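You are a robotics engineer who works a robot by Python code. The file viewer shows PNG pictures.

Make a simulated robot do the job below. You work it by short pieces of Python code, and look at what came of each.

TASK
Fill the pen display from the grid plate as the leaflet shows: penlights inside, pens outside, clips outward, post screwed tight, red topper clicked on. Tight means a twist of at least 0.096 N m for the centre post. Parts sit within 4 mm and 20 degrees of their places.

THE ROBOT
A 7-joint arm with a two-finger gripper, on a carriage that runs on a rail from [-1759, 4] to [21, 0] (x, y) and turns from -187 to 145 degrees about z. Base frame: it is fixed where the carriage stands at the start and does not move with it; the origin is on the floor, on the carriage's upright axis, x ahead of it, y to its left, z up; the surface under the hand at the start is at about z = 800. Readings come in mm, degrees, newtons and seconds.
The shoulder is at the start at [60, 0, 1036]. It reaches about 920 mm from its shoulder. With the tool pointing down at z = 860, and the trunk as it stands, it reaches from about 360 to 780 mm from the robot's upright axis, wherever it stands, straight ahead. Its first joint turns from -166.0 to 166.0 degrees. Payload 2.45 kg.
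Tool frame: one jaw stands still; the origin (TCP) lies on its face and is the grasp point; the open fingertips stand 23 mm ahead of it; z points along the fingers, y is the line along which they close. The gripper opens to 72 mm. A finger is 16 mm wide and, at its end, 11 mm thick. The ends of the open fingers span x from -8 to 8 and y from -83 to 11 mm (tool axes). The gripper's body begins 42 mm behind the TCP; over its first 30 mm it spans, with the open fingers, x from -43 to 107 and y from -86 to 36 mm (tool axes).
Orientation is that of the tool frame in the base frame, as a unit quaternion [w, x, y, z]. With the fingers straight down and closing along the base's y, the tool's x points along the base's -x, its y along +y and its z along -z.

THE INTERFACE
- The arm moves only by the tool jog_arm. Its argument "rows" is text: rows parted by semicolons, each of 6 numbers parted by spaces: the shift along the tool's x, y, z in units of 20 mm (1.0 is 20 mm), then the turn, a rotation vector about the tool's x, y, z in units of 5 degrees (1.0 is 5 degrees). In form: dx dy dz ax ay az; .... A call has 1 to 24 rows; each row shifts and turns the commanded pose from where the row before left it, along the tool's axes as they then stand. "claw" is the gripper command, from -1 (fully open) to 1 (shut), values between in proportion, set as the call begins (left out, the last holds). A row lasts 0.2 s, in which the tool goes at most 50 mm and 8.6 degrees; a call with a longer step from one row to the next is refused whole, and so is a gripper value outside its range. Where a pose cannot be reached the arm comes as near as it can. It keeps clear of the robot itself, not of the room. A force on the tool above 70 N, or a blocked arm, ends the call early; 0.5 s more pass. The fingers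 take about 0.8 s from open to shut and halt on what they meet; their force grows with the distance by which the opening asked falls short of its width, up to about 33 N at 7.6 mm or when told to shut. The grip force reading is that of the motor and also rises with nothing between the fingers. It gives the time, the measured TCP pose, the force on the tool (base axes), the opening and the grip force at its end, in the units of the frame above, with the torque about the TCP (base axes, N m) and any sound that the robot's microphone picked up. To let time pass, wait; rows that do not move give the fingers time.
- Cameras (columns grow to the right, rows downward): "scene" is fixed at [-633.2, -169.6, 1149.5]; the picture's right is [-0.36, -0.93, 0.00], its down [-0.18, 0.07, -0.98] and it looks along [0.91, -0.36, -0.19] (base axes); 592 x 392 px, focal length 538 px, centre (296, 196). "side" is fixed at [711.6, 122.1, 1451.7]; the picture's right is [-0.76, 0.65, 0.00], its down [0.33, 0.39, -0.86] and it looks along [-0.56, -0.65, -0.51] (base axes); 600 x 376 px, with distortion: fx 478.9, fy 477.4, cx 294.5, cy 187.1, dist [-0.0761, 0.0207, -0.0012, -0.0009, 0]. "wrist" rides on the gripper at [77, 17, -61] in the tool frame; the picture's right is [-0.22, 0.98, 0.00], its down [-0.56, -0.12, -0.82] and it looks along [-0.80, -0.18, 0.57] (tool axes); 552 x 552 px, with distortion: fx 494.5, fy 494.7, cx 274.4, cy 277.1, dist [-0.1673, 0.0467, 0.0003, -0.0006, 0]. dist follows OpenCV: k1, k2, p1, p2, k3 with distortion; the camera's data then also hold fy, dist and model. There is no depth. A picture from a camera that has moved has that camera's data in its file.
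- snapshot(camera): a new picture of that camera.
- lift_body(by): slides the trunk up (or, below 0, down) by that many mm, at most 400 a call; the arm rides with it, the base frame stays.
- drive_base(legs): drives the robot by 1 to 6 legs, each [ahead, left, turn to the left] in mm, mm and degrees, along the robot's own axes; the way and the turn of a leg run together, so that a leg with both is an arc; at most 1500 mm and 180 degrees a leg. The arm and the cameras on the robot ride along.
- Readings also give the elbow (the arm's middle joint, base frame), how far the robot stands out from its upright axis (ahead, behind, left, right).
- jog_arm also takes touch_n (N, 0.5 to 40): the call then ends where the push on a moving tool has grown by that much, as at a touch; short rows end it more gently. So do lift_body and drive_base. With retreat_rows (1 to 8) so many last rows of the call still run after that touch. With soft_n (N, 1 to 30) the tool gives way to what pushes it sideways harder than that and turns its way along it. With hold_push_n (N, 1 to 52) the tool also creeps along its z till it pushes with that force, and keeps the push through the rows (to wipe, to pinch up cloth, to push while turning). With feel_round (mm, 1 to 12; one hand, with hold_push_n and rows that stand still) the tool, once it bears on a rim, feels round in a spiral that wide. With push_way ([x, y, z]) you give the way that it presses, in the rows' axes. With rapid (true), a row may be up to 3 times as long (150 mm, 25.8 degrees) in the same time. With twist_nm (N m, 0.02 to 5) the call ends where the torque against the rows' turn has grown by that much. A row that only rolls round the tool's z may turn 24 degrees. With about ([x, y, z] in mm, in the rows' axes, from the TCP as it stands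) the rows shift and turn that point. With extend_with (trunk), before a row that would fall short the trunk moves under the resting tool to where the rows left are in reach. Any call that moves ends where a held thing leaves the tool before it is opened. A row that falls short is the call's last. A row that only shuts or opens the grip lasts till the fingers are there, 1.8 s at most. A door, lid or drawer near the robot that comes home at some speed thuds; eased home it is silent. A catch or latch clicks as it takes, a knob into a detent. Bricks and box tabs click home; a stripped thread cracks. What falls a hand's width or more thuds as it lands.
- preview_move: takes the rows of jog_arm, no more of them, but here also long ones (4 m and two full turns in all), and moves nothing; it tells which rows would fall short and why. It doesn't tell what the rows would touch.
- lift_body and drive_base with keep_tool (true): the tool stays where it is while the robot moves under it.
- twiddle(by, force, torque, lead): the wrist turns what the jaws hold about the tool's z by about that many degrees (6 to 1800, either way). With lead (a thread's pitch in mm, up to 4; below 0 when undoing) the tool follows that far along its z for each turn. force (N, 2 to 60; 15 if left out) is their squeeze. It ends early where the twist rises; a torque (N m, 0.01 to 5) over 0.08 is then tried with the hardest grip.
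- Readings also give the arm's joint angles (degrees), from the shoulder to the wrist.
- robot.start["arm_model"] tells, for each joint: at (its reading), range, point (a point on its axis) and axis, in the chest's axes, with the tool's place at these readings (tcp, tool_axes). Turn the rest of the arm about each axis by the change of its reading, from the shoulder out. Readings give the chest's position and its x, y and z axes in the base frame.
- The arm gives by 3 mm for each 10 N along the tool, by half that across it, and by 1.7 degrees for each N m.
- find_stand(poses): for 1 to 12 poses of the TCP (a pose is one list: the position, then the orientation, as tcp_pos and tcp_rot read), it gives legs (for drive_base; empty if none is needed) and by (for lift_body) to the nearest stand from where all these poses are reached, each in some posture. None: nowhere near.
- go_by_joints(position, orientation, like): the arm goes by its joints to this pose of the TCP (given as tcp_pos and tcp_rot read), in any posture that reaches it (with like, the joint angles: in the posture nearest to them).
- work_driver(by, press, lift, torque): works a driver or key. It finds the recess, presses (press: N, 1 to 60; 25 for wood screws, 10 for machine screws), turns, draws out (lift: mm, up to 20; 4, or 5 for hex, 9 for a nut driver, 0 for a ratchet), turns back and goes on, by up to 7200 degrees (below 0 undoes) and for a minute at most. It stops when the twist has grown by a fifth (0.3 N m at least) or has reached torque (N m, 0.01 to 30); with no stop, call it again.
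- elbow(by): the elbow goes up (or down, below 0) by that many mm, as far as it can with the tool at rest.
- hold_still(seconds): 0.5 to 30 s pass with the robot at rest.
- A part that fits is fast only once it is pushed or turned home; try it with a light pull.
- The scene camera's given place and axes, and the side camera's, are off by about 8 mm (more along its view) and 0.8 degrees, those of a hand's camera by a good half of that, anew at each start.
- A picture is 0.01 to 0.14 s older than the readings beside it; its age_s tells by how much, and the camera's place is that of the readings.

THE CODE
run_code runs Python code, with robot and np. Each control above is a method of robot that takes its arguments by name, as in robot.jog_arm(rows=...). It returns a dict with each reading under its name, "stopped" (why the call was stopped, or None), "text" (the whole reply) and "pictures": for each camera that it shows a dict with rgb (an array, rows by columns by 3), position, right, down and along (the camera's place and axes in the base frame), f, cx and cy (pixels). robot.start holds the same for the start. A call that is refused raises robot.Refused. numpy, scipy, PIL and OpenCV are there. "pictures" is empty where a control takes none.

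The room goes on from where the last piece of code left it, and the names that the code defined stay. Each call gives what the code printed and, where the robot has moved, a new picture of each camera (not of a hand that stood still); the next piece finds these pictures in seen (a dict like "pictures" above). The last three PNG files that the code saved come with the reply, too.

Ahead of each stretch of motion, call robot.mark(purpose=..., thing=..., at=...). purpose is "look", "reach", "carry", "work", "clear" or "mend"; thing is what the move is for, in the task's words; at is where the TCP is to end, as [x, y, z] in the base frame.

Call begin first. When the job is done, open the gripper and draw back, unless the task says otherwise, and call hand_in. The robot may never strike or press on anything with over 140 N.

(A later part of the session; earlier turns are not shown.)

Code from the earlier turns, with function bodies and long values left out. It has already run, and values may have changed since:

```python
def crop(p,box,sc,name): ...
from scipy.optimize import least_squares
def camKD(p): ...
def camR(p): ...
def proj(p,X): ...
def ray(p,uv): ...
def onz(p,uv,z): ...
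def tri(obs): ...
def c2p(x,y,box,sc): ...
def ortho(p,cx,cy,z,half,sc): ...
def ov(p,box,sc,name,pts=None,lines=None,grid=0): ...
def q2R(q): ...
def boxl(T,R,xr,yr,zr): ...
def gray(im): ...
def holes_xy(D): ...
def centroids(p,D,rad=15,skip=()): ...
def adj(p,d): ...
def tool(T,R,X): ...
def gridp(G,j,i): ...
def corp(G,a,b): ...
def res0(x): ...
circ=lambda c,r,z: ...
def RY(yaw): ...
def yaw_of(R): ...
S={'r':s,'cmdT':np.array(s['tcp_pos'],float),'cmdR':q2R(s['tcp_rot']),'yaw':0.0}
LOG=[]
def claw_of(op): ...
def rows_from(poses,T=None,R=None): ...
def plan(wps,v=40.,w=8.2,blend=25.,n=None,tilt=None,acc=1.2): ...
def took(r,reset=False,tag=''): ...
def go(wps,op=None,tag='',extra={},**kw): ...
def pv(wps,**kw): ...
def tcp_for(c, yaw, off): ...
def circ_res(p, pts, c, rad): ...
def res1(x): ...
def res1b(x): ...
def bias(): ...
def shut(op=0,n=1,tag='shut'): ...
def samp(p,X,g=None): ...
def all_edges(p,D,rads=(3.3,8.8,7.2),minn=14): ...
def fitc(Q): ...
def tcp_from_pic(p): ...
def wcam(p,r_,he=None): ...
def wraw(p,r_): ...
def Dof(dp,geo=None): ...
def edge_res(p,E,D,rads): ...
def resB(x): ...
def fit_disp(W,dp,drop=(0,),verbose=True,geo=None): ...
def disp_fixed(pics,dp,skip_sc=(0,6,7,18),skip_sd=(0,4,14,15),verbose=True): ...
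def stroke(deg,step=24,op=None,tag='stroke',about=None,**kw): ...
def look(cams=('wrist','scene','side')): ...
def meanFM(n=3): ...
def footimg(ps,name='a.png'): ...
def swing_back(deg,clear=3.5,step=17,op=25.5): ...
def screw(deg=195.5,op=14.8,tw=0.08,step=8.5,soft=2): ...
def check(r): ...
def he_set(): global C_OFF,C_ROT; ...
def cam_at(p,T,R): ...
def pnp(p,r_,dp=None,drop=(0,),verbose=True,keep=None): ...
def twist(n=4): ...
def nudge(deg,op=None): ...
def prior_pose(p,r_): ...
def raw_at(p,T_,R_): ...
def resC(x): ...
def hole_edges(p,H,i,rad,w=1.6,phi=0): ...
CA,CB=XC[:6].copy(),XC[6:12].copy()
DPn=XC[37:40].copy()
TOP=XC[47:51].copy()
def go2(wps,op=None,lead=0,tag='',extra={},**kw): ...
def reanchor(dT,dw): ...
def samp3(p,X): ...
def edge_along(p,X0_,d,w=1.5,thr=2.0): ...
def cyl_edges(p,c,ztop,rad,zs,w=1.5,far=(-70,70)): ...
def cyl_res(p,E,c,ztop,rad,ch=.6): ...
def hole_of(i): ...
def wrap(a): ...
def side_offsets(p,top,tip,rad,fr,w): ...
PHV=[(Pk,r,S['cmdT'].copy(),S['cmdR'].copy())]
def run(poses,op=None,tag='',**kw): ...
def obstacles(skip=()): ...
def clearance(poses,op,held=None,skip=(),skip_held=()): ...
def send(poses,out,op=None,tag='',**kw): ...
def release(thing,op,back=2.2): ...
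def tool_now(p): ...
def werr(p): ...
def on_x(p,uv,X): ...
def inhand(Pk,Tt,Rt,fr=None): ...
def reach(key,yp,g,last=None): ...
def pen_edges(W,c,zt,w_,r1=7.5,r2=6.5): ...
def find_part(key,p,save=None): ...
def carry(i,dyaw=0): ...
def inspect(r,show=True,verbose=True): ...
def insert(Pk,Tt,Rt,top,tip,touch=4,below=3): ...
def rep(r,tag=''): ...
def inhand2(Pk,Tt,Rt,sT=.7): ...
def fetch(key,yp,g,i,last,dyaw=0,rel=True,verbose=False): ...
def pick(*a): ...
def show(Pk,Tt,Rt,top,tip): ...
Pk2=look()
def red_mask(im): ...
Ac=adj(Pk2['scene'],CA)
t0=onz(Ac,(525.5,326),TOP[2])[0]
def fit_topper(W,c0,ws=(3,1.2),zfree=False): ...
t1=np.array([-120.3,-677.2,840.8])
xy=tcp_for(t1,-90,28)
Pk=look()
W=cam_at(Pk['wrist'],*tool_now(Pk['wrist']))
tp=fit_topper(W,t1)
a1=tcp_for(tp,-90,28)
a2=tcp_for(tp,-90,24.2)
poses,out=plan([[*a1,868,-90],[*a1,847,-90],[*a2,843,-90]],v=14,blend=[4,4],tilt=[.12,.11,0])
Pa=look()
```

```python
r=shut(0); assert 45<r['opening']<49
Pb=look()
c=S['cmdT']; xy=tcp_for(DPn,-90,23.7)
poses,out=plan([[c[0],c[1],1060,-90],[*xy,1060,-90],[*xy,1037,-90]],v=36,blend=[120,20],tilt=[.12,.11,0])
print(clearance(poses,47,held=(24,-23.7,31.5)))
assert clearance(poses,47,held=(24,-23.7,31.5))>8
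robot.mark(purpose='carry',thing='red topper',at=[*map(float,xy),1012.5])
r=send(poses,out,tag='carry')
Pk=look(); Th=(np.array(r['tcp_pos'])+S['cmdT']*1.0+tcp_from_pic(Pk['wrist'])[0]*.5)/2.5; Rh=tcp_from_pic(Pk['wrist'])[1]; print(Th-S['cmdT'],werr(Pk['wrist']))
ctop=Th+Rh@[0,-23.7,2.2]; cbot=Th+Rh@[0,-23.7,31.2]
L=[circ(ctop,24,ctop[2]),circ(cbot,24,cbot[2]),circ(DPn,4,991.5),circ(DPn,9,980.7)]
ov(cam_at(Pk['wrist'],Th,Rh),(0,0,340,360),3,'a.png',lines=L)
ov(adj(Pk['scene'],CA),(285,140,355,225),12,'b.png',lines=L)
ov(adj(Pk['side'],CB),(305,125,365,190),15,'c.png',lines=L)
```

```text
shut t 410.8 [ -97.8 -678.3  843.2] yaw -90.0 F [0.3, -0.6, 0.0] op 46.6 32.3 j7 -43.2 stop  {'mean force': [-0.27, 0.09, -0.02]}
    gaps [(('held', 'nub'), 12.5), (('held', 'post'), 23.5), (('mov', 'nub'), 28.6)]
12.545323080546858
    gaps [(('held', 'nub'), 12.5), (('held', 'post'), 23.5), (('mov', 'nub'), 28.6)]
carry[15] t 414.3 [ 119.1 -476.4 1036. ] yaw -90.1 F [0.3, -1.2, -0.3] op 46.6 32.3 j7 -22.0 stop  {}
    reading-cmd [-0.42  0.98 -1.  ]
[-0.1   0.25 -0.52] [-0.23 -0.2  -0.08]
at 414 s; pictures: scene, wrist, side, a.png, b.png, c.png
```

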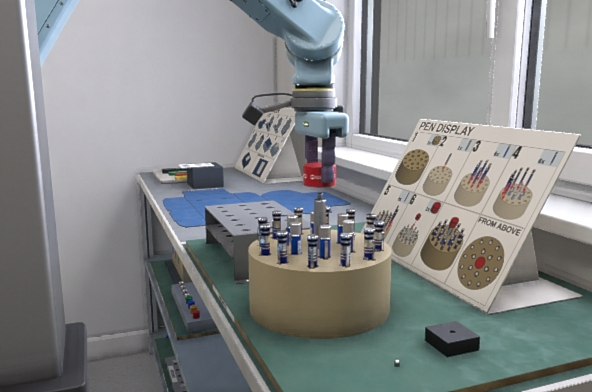

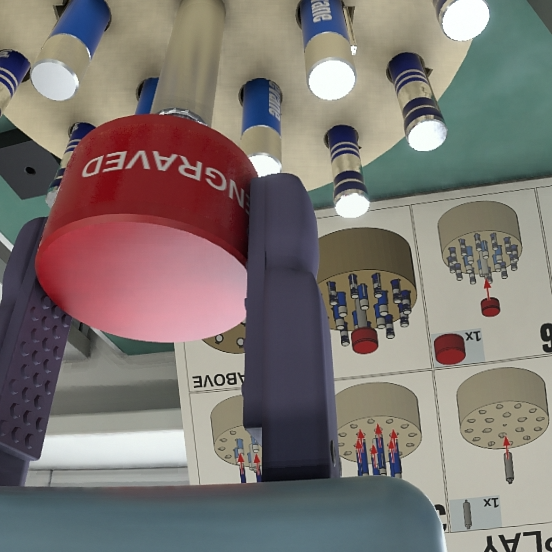

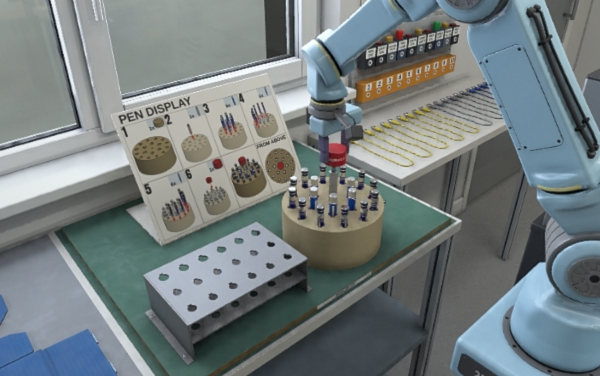

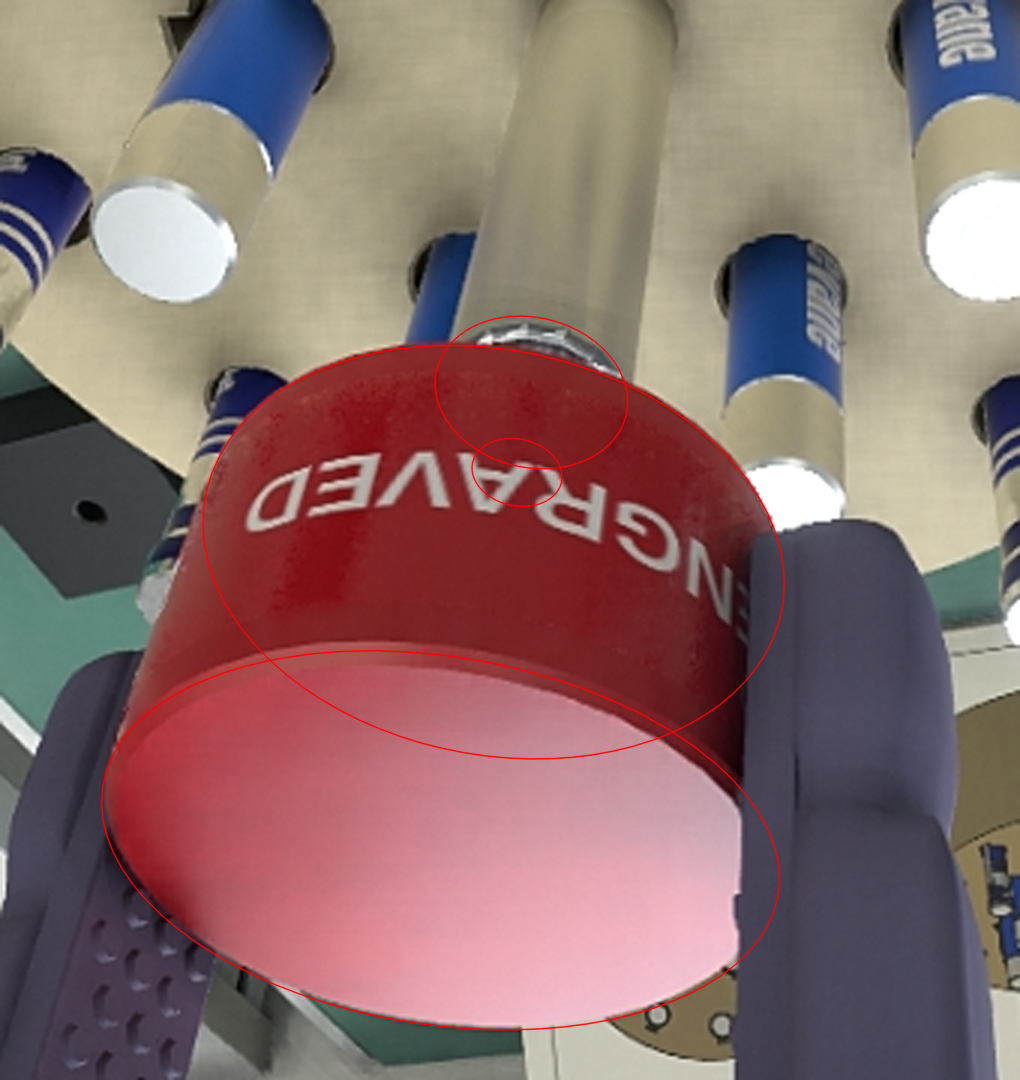

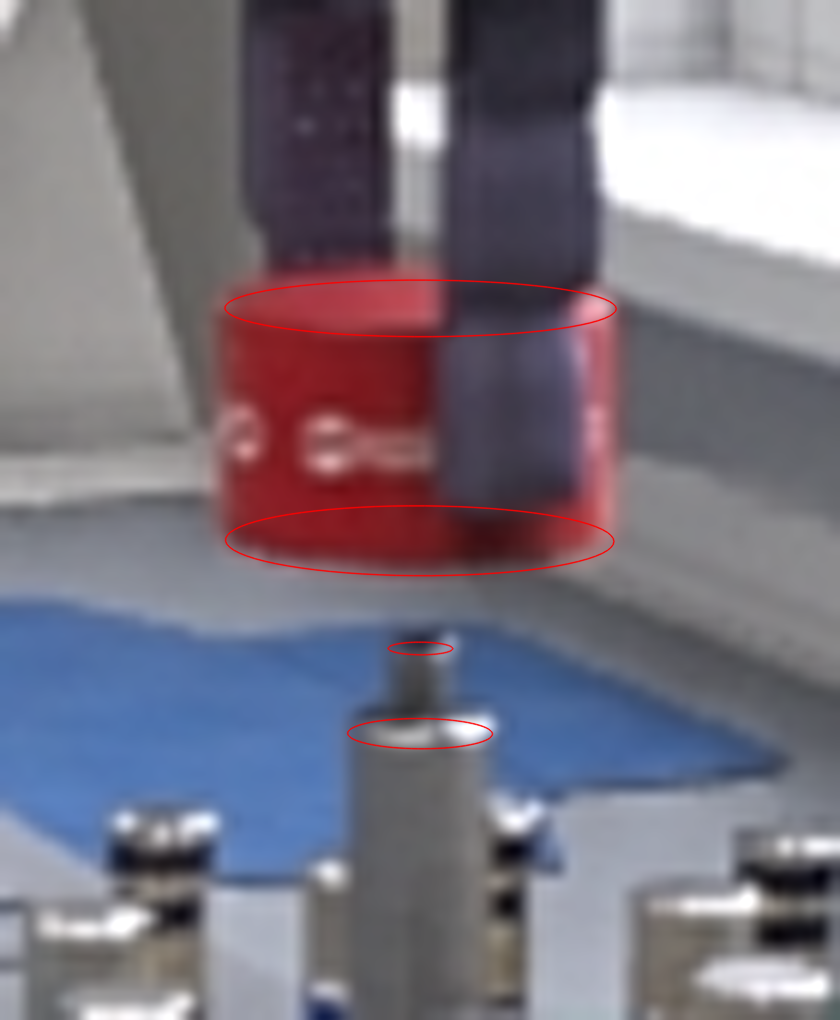

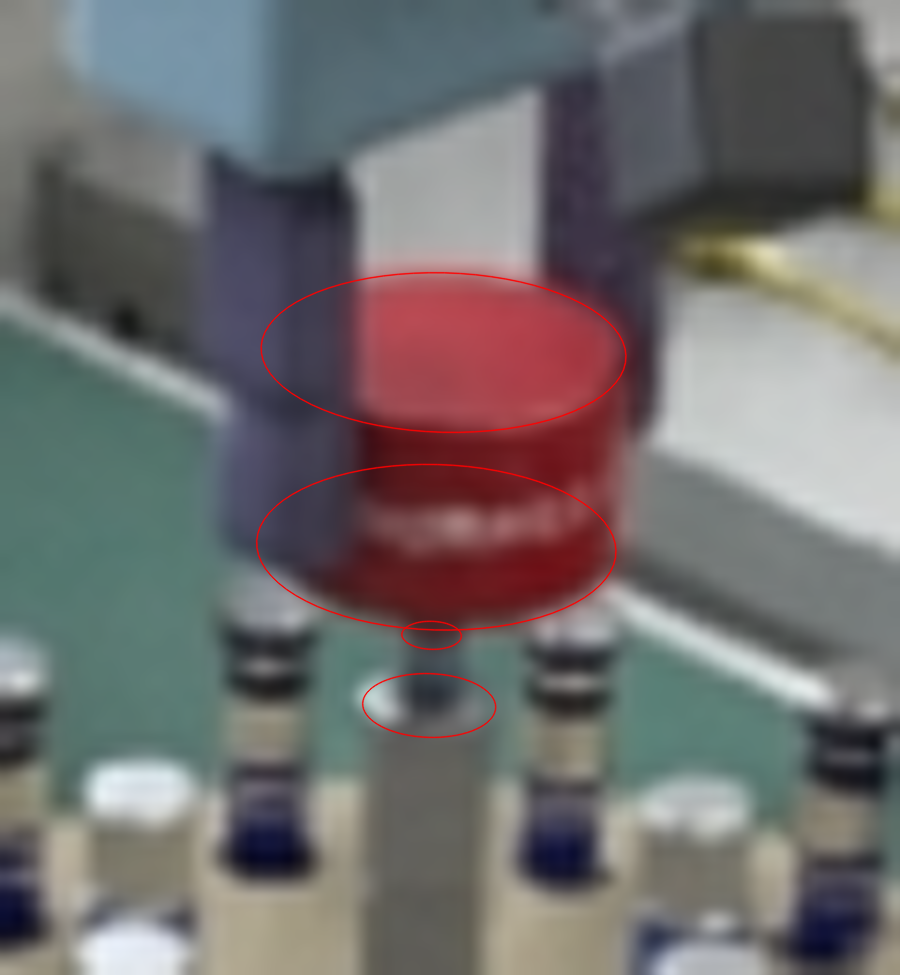

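```python
robot.mark(purpose='carry',thing='red topper',at=[120.3,-477.7,1013])
R=S['cmdR']
xy=np.array([120.25,-477.65])
zs=[1033,1028.5,1025.5,1023.5,1022,1020.5,1019,1017.5,1016,1014.5,1013]
poses=[(np.r_[xy,z],R) for z in zs]
r=run(poses,tag='down',touch_n=4)
print(r['text'])
if r['stopped']: S['cmdT'][2]=r['tcp_pos'][2]
P=look()
sc_=adj(P['scene'],CA)
uv=proj(sc_,np.array([[DPn[0],DPn[1],995.]]))[0]; print(uv)
u,v=int(uv[0]),int(uv[1])
ov(sc_,(u-40,v-40,u+40,v+40),10,'a.png',lines=[circ(DPn,24,981.2),circ(DPn,24,1010.2)])
sd_=adj(P['side'],CB)
uv=proj(sd_,np.array([[DPn[0],DPn[1],995.]]))[0]; u,v=int(uv[0]),int(uv[1])
ov(sd_,(u-40,v-40,u+40,v+40),10,'b.png')
```

```text
down t 417.1 [ 119.1 -476.9 1014.5] yaw -90.1 F [-0.1, 0.2, -1.3] op 46.6 32.4 j7 -21.8 stop stopped in row 11: the force on the tool changed by as much  {'heard': 'snap'}
time_s: 417.1
tcp_pos: [119.1, -476.9, 1014.5]
tcp_rot: [0.001, 0.708, 0.707, 0.0]
force: [-0.1, 0.2, -1.3]
moment: [-0.02, -0.04, 0.02]
opening: 46.6
grip_force: 32.4
joint angles: [64.9, 28.0, -24.3, 105.5, -0.7, 57.8, -21.8]
elbow: [138.0, -206.0, 1377.7]
joints allow a turn about the tool's z of: [300.0, -200.0]
trunk travel left (down, up): [-520.0, 70.0]
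robot x, y, heading: [-0.2, 3.1, 0.0]
stands out: [232.0, 1969.0, 219.0, 535.0]
chest position: [0.3, -0.1, 1036.4]
chest axes: [[1.0, 0.0, 0.0], [0.0, 1.0, 0.0], [0.0, 0.0, 1.0]]
heard: snap
stopped in row 11: the force on the tool changed by as much as was asked; the commanded pose now lies on the row's line, as far along as the tool got
[319.55 191.24]
at 417 s; pictures: scene, wrist, side, a.png, b.png
```

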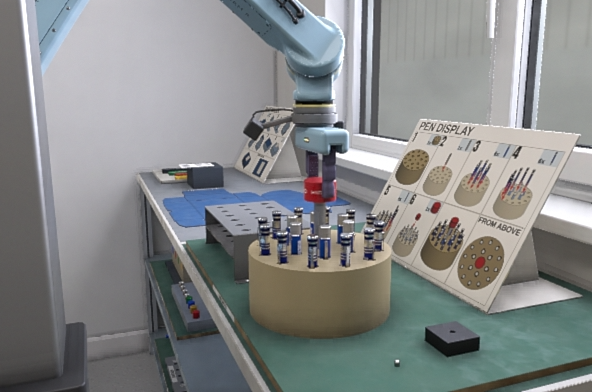

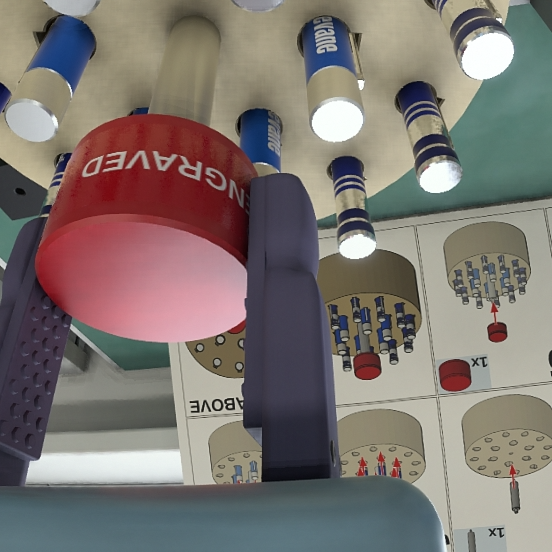

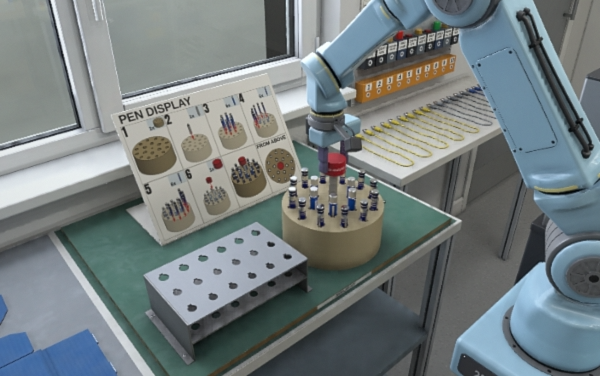

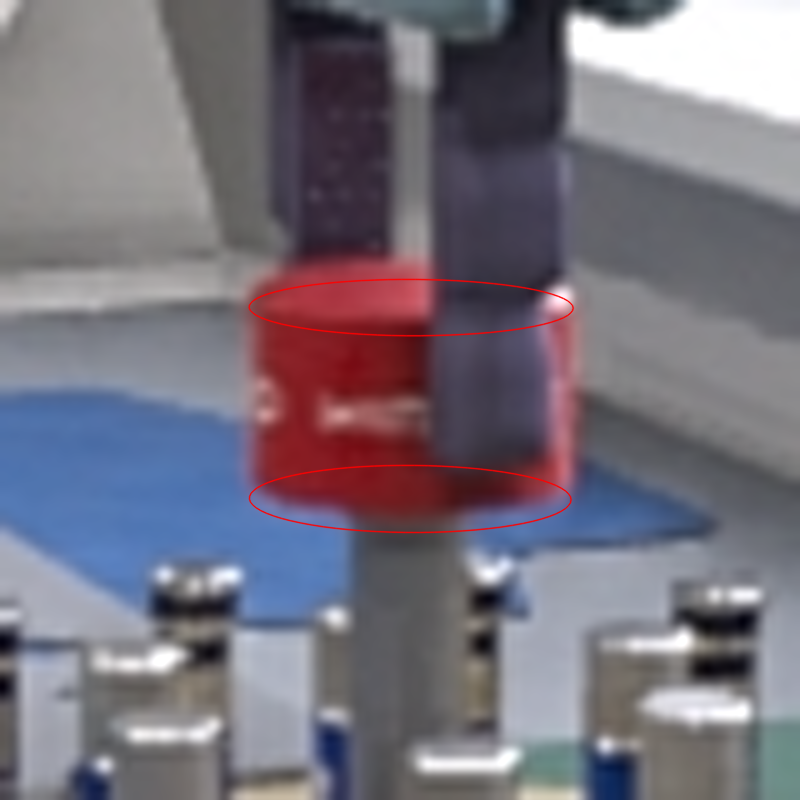

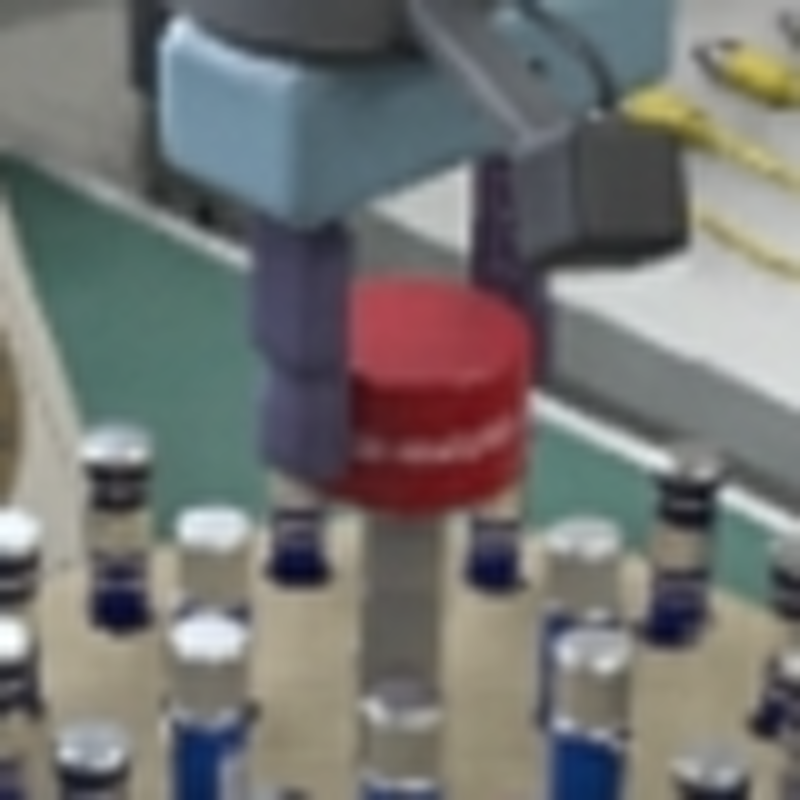

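```python
robot.mark(purpose='work',thing='red topper',at=[120.2,-477.6,1012])
z0=S['cmdT'][2]
poses=[(np.r_[xy,z0-d],R) for d in (1,2,3,4,5,6,7,8)]
r=run(poses,tag='press',touch_n=14)
print(r['text'])
if r['stopped']: S['cmdT'][2]=r['tcp_pos'][2]
P=look()
sc_=adj(P['scene'],CA)
uv=proj(sc_,np.array([[DPn[0],DPn[1],995.]]))[0]; u,v=int(uv[0]),int(uv[1])
ov(sc_,(u-40,v-40,u+40,v+40),10,'a.png',lines=[circ(DPn,24,981.2),circ(DPn,24,1010.2)])
```

```text
press t 419.2 [ 119.1 -476.9 1014.4] yaw -90.1 F [0.4, -0.4, -0.4] op 46.6 31.8 j7 -21.8 stop stopped in row 8: the force on the tool changed by as much a {}
time_s: 419.2
tcp_pos: [119.1, -476.9, 1014.4]
tcp_rot: [0.0, 0.708, 0.707, -0.001]
force: [0.4, -0.4, -0.4]
moment: [0.0, -0.02, -0.07]
opening: 46.6
grip_force: 31.8
joint angles: [64.9, 28.0, -24.4, 105.5, -0.7, 57.8, -21.8]
elbow: [138.0, -206.0, 1377.7]
joints allow a turn about the tool's z of: [300.0, -200.0]
trunk travel left (down, up): [-520.0, 70.0]
robot x, y, heading: [-0.2, 3.1, 0.0]
stands out: [232.0, 1969.0, 218.0, 535.0]
chest position: [0.3, -0.1, 1036.3]
chest axes: [[1.0, 0.0, 0.0001], [0.0, 1.0, 0.0], [-0.0001, 0.0, 1.0]]
stopped in row 8: the force on the tool changed by as much as was asked; the commanded pose now lies on the row's line, as far along as the tool got
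at 419 s; pictures: scene, wrist, side, a.png
```

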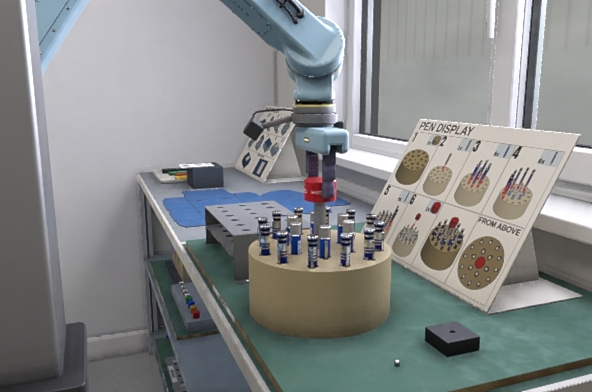

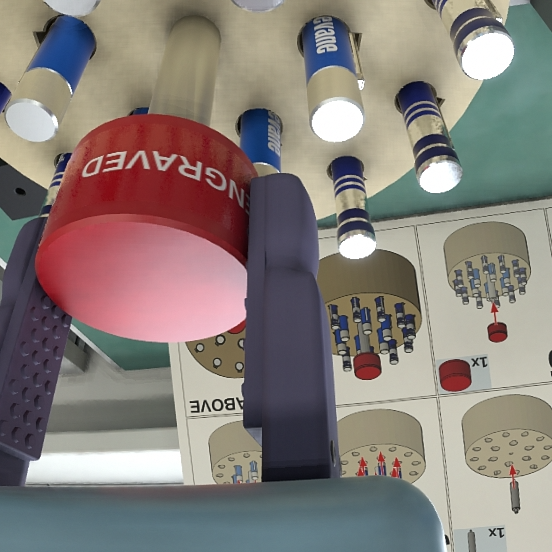

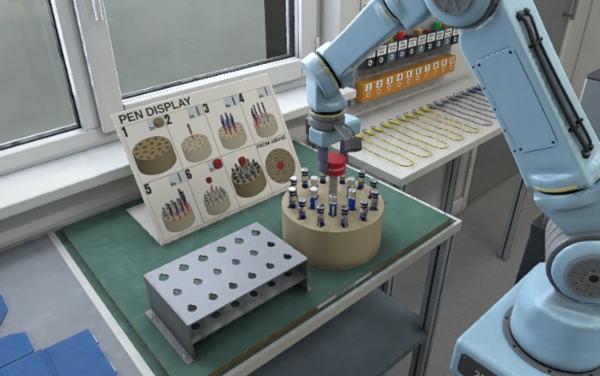

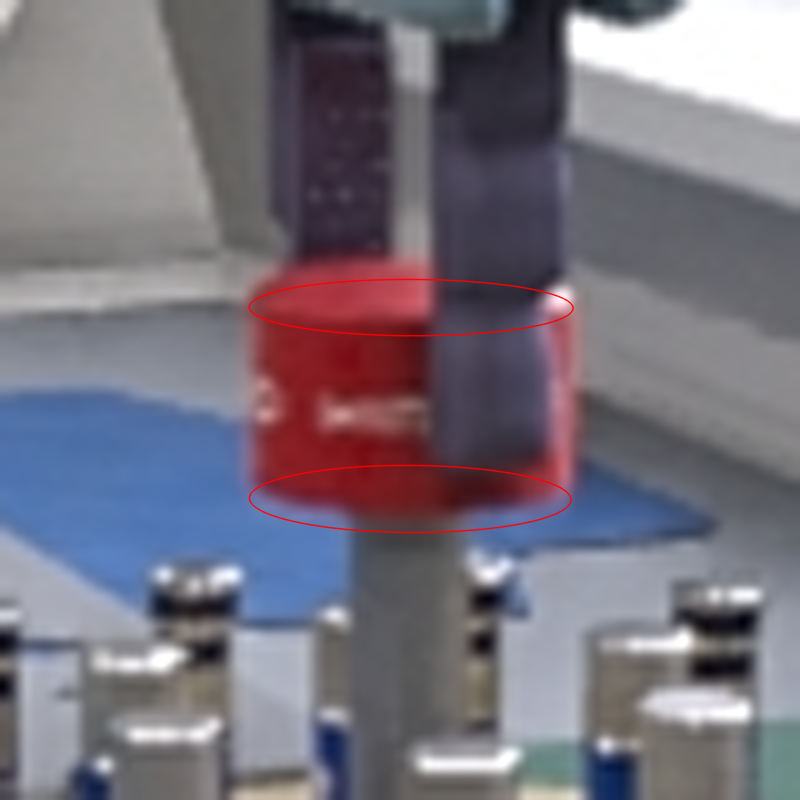

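```python
robot.mark(purpose='work',thing='red topper',at=[119.1,-476.9,1015.5])
z0=S['cmdT'][2]
poses=[(np.r_[xy,z0+d],R) for d in (.5,1.0,1.4,1.4,1.4,1.4)]
r=run(poses,tag='pull')
print(r['text'])
P2=look()
sc_=adj(P2['scene'],CA)
ov(sc_,(u-40,v-40,u+40,v+40),10,'a.png',lines=[circ(DPn,24,981.2),circ(DPn,24,1010.2)])
```

```text
pull t 420.5 [ 119.2 -476.8 1014.4] yaw -90.0 F [-3.9, -2.1, -2.5] op 46.6 32.5 j7 -21.7 stop  {'mean force': [-3.36, -1.24, -3.06]}
time_s: 420.5
tcp_pos: [119.2, -476.8, 1014.4]
tcp_rot: [0.0, 0.707, 0.707, -0.001]
force: [-3.9, -2.1, -2.5]
mean force: [-3.36, -1.24, -3.06]
moment: [-0.01, 0.01, 0.01]
opening: 46.6
grip_force: 32.5
joint angles: [64.8, 28.0, -24.4, 105.6, -0.7, 57.7, -21.7]
elbow: [138.7, -207.7, 1379.0]
joints allow a turn about the tool's z of: [300.0, -200.0]
trunk travel left (down, up): [-520.0, 70.0]
robot x, y, heading: [-0.2, 3.1, 0.0]
stands out: [232.0, 1969.0, 218.0, 535.0]
chest position: [0.1, -0.3, 1036.4]
chest axes: [[1.0, 0.0, 0.0002], [0.0, 1.0, 0.0002], [-0.0002, -0.0002, 1.0]]
at 421 s; pictures: scene, wrist, side, a.png
```

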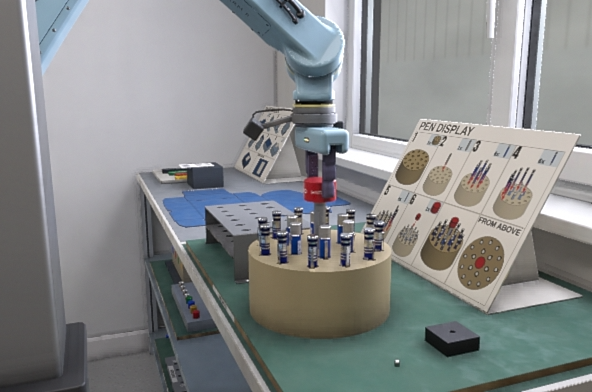

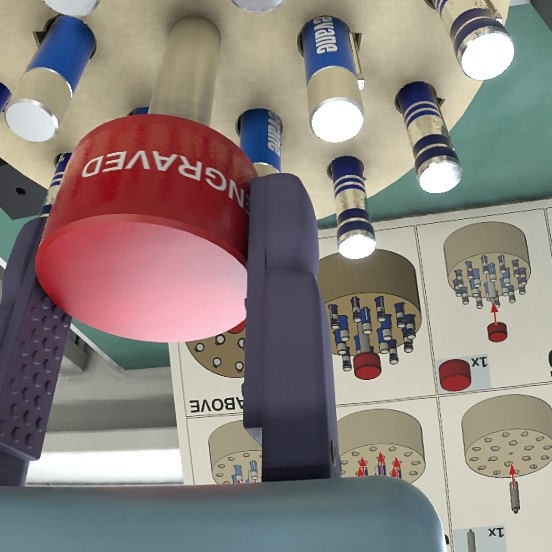

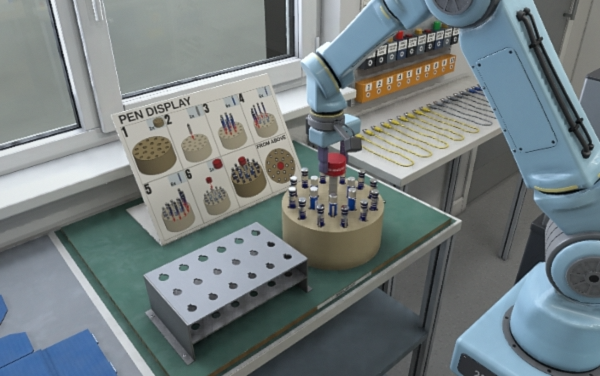

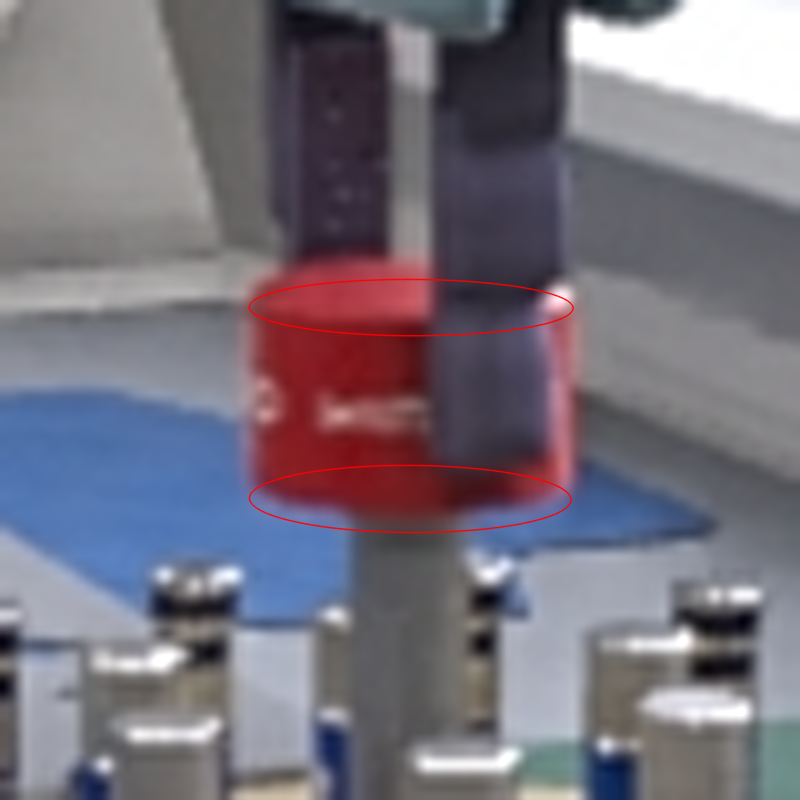

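```python
robot.mark(purpose='clear',thing='red topper',at=[123,-420,1130])
r=robot.jog_arm(rows='0 0 0 0 0 0',claw=-1); rep(r,'open')
assert r['opening']>58
poses,out=plan([[124.5,-477.6,1019,-90],[124.5,-477.6,1075,-90],[123,-420,1130,-90]],v=32,blend=[4,25])
print(np.round(out,1))
pv=robot.preview_move(rows=rows_from(poses)); print(pv['text'])
```

```text
open t 421.7 [ 119.5 -476.8 1014.5] yaw -90.1 F [0.8, -1.2, 0.0] op 72.2 0.1 j7 -21.8 stop  {'mean force': [0.23, 0.1, -0.02]}
[[ 124.5 -477.6 1026.1  -90. ]
 [ 124.5 -477.4 1054.6  -90. ]
 [ 124.3 -468.6 1081.4  -90. ]
 [ 123.8 -449.2 1102.1  -90. ]
 [ 123.2 -428.6 1121.8  -90. ]
 [ 123.  -420.  1130.   -90. ]]
every row is in reach
at 422 s; pictures: scene, wrist, side
```

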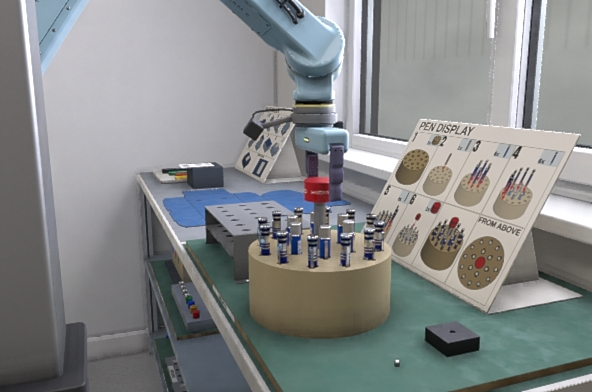

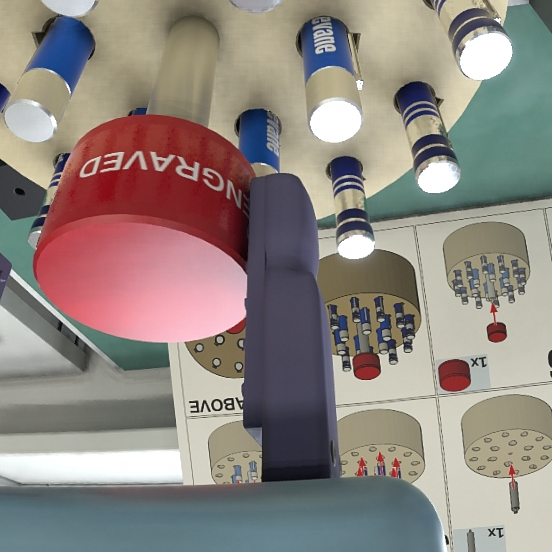

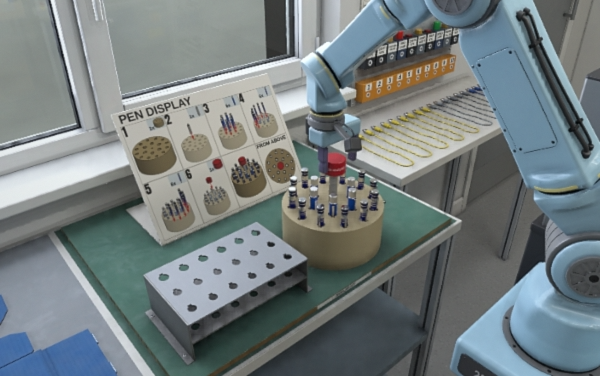

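```python
poses=[(np.array([123.5,-477.6,1018.]),poses[0][1])]+poses
out=np.vstack([[123.5,-477.6,1018.,-90],out])
r=send(poses,out,tag='clear')
print(r['text'])
P=look()
sc_=adj(P['scene'],CA); sd_=adj(P['side'],CB)
ov(sc_,(235,160,405,345),5,'a.png')
ov(sd_,(265,135,400,280),6,'b.png')
ov(P['scene'],(395,110,592,330),5,'c.png')
```

```text
clear[7] t 423.6 [ 122.1 -419.5 1128.9] yaw -90.1 F [-0.8, 0.5, -0.6] op 72.2 0.1 j7 -18.9 stop  {}
    reading-cmd [-0.9  0.5 -1.1]
time_s: 423.6
tcp_pos: [122.1, -419.5, 1128.9]
tcp_rot: [0.0, 0.708, 0.707, -0.001]
force: [-0.8, 0.5, -0.6]
moment: [0.0, -0.03, 0.01]
opening: 72.2
grip_force: 0.1
joint angles: [58.3, 12.7, -27.5, 106.1, -14.2, 73.9, -18.9]
elbow: [111.4, -113.6, 1424.7]
joints allow a turn about the tool's z of: [310.0, -160.0]
trunk travel left (down, up): [-520.0, 70.0]
robot x, y, heading: [-0.2, 3.1, 0.0]
stands out: [232.0, 1969.0, 219.0, 475.0]
chest position: [0.3, -0.2, 1036.4]
chest axes: [[1.0, 0.0, 0.0], [0.0, 1.0, 0.0002], [0.0, -0.0002, 1.0]]
at 424 s; pictures: scene, wrist, side, a.png, b.png, c.png
```

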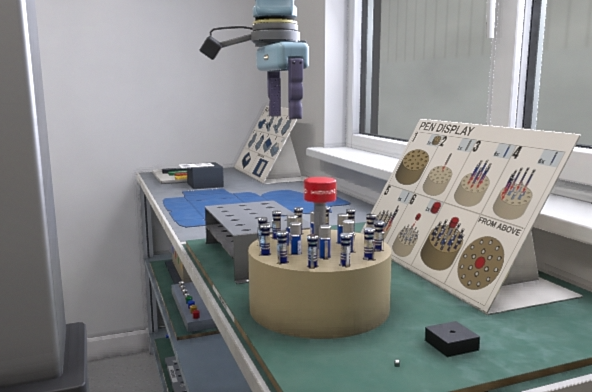

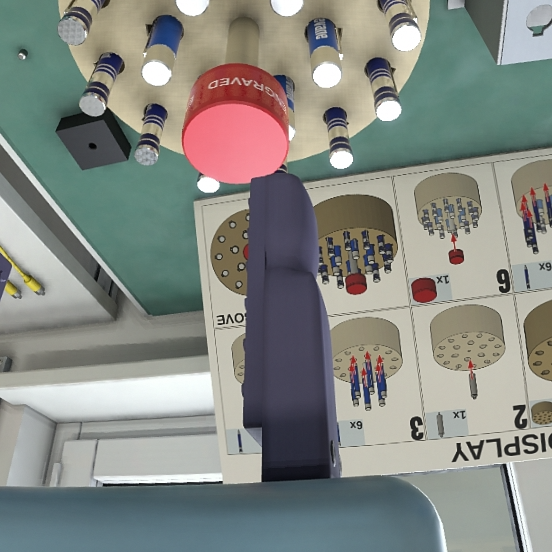

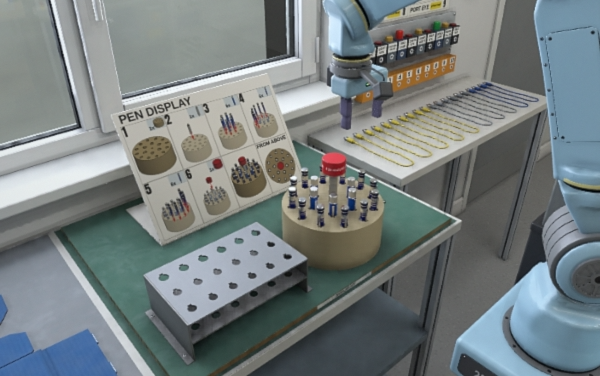

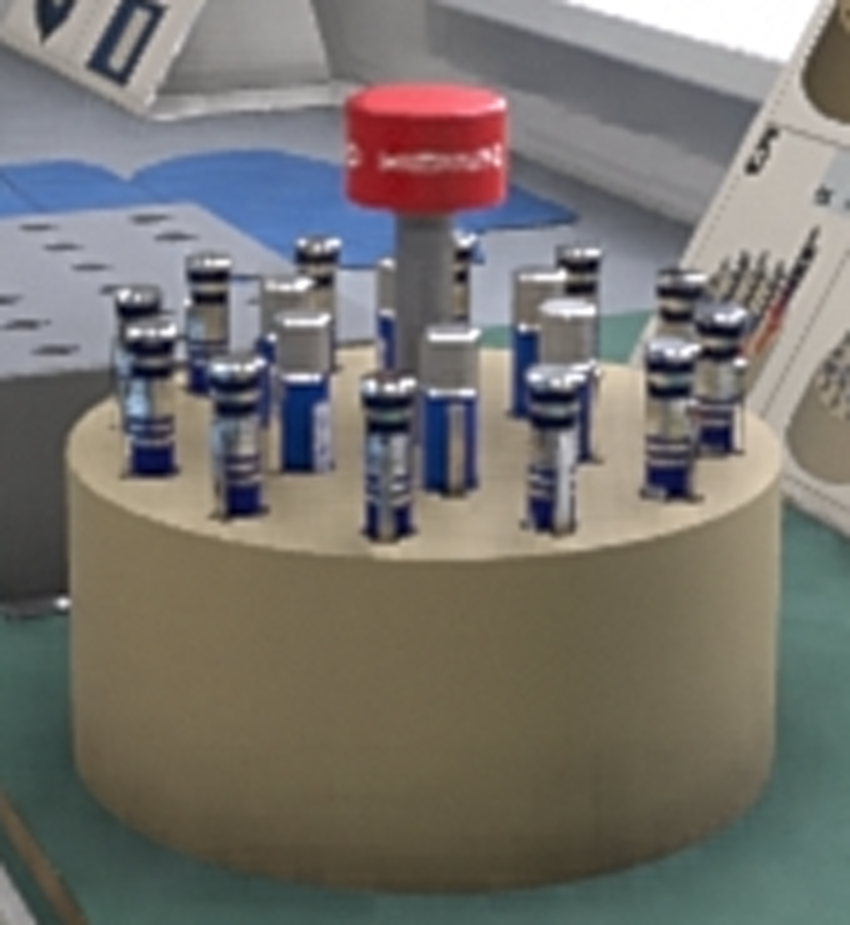

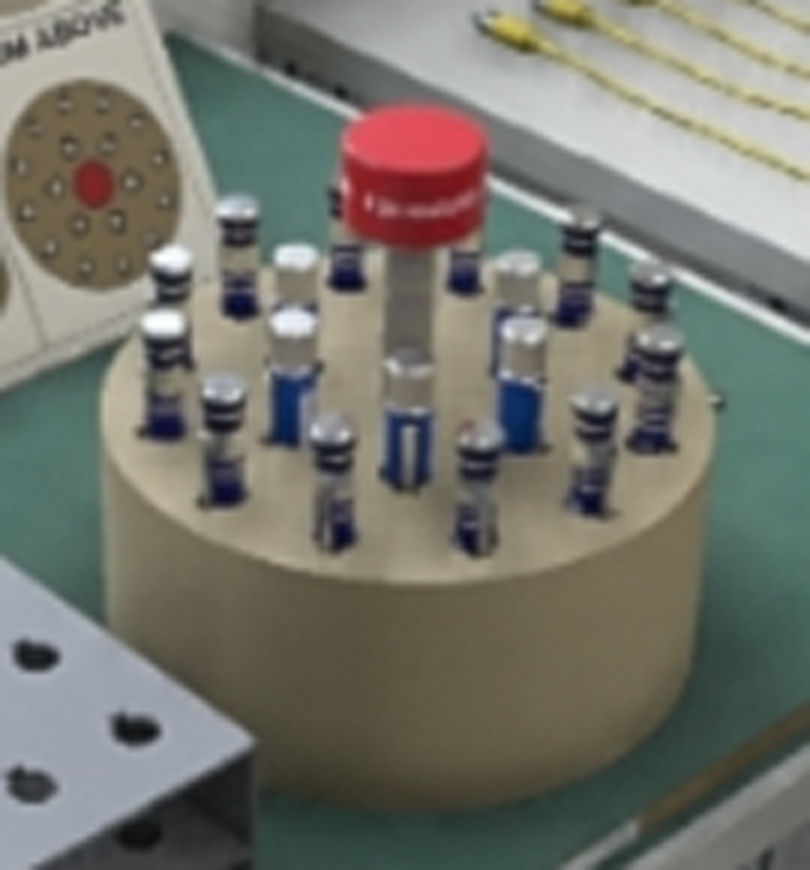

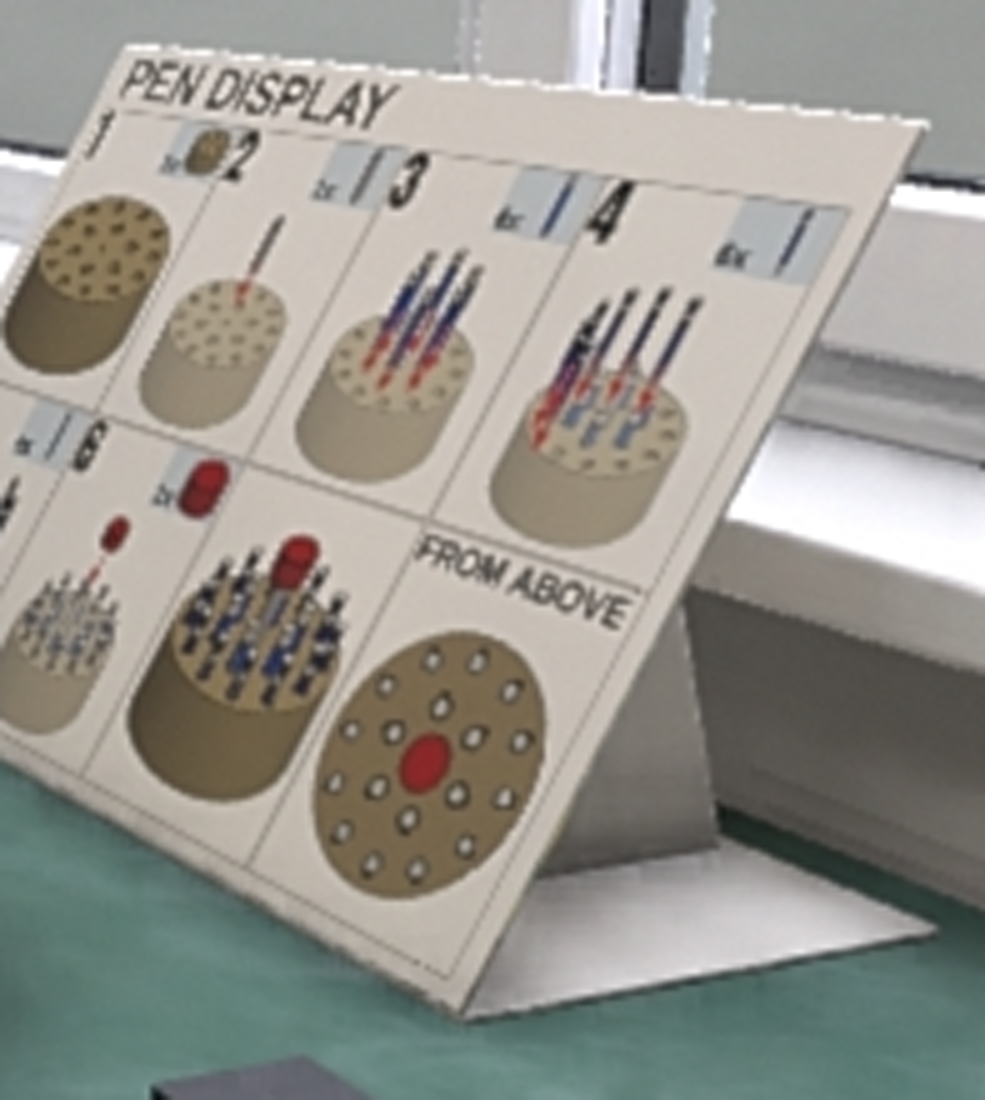

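Request:
hand_in()

```text
Handed in.
```

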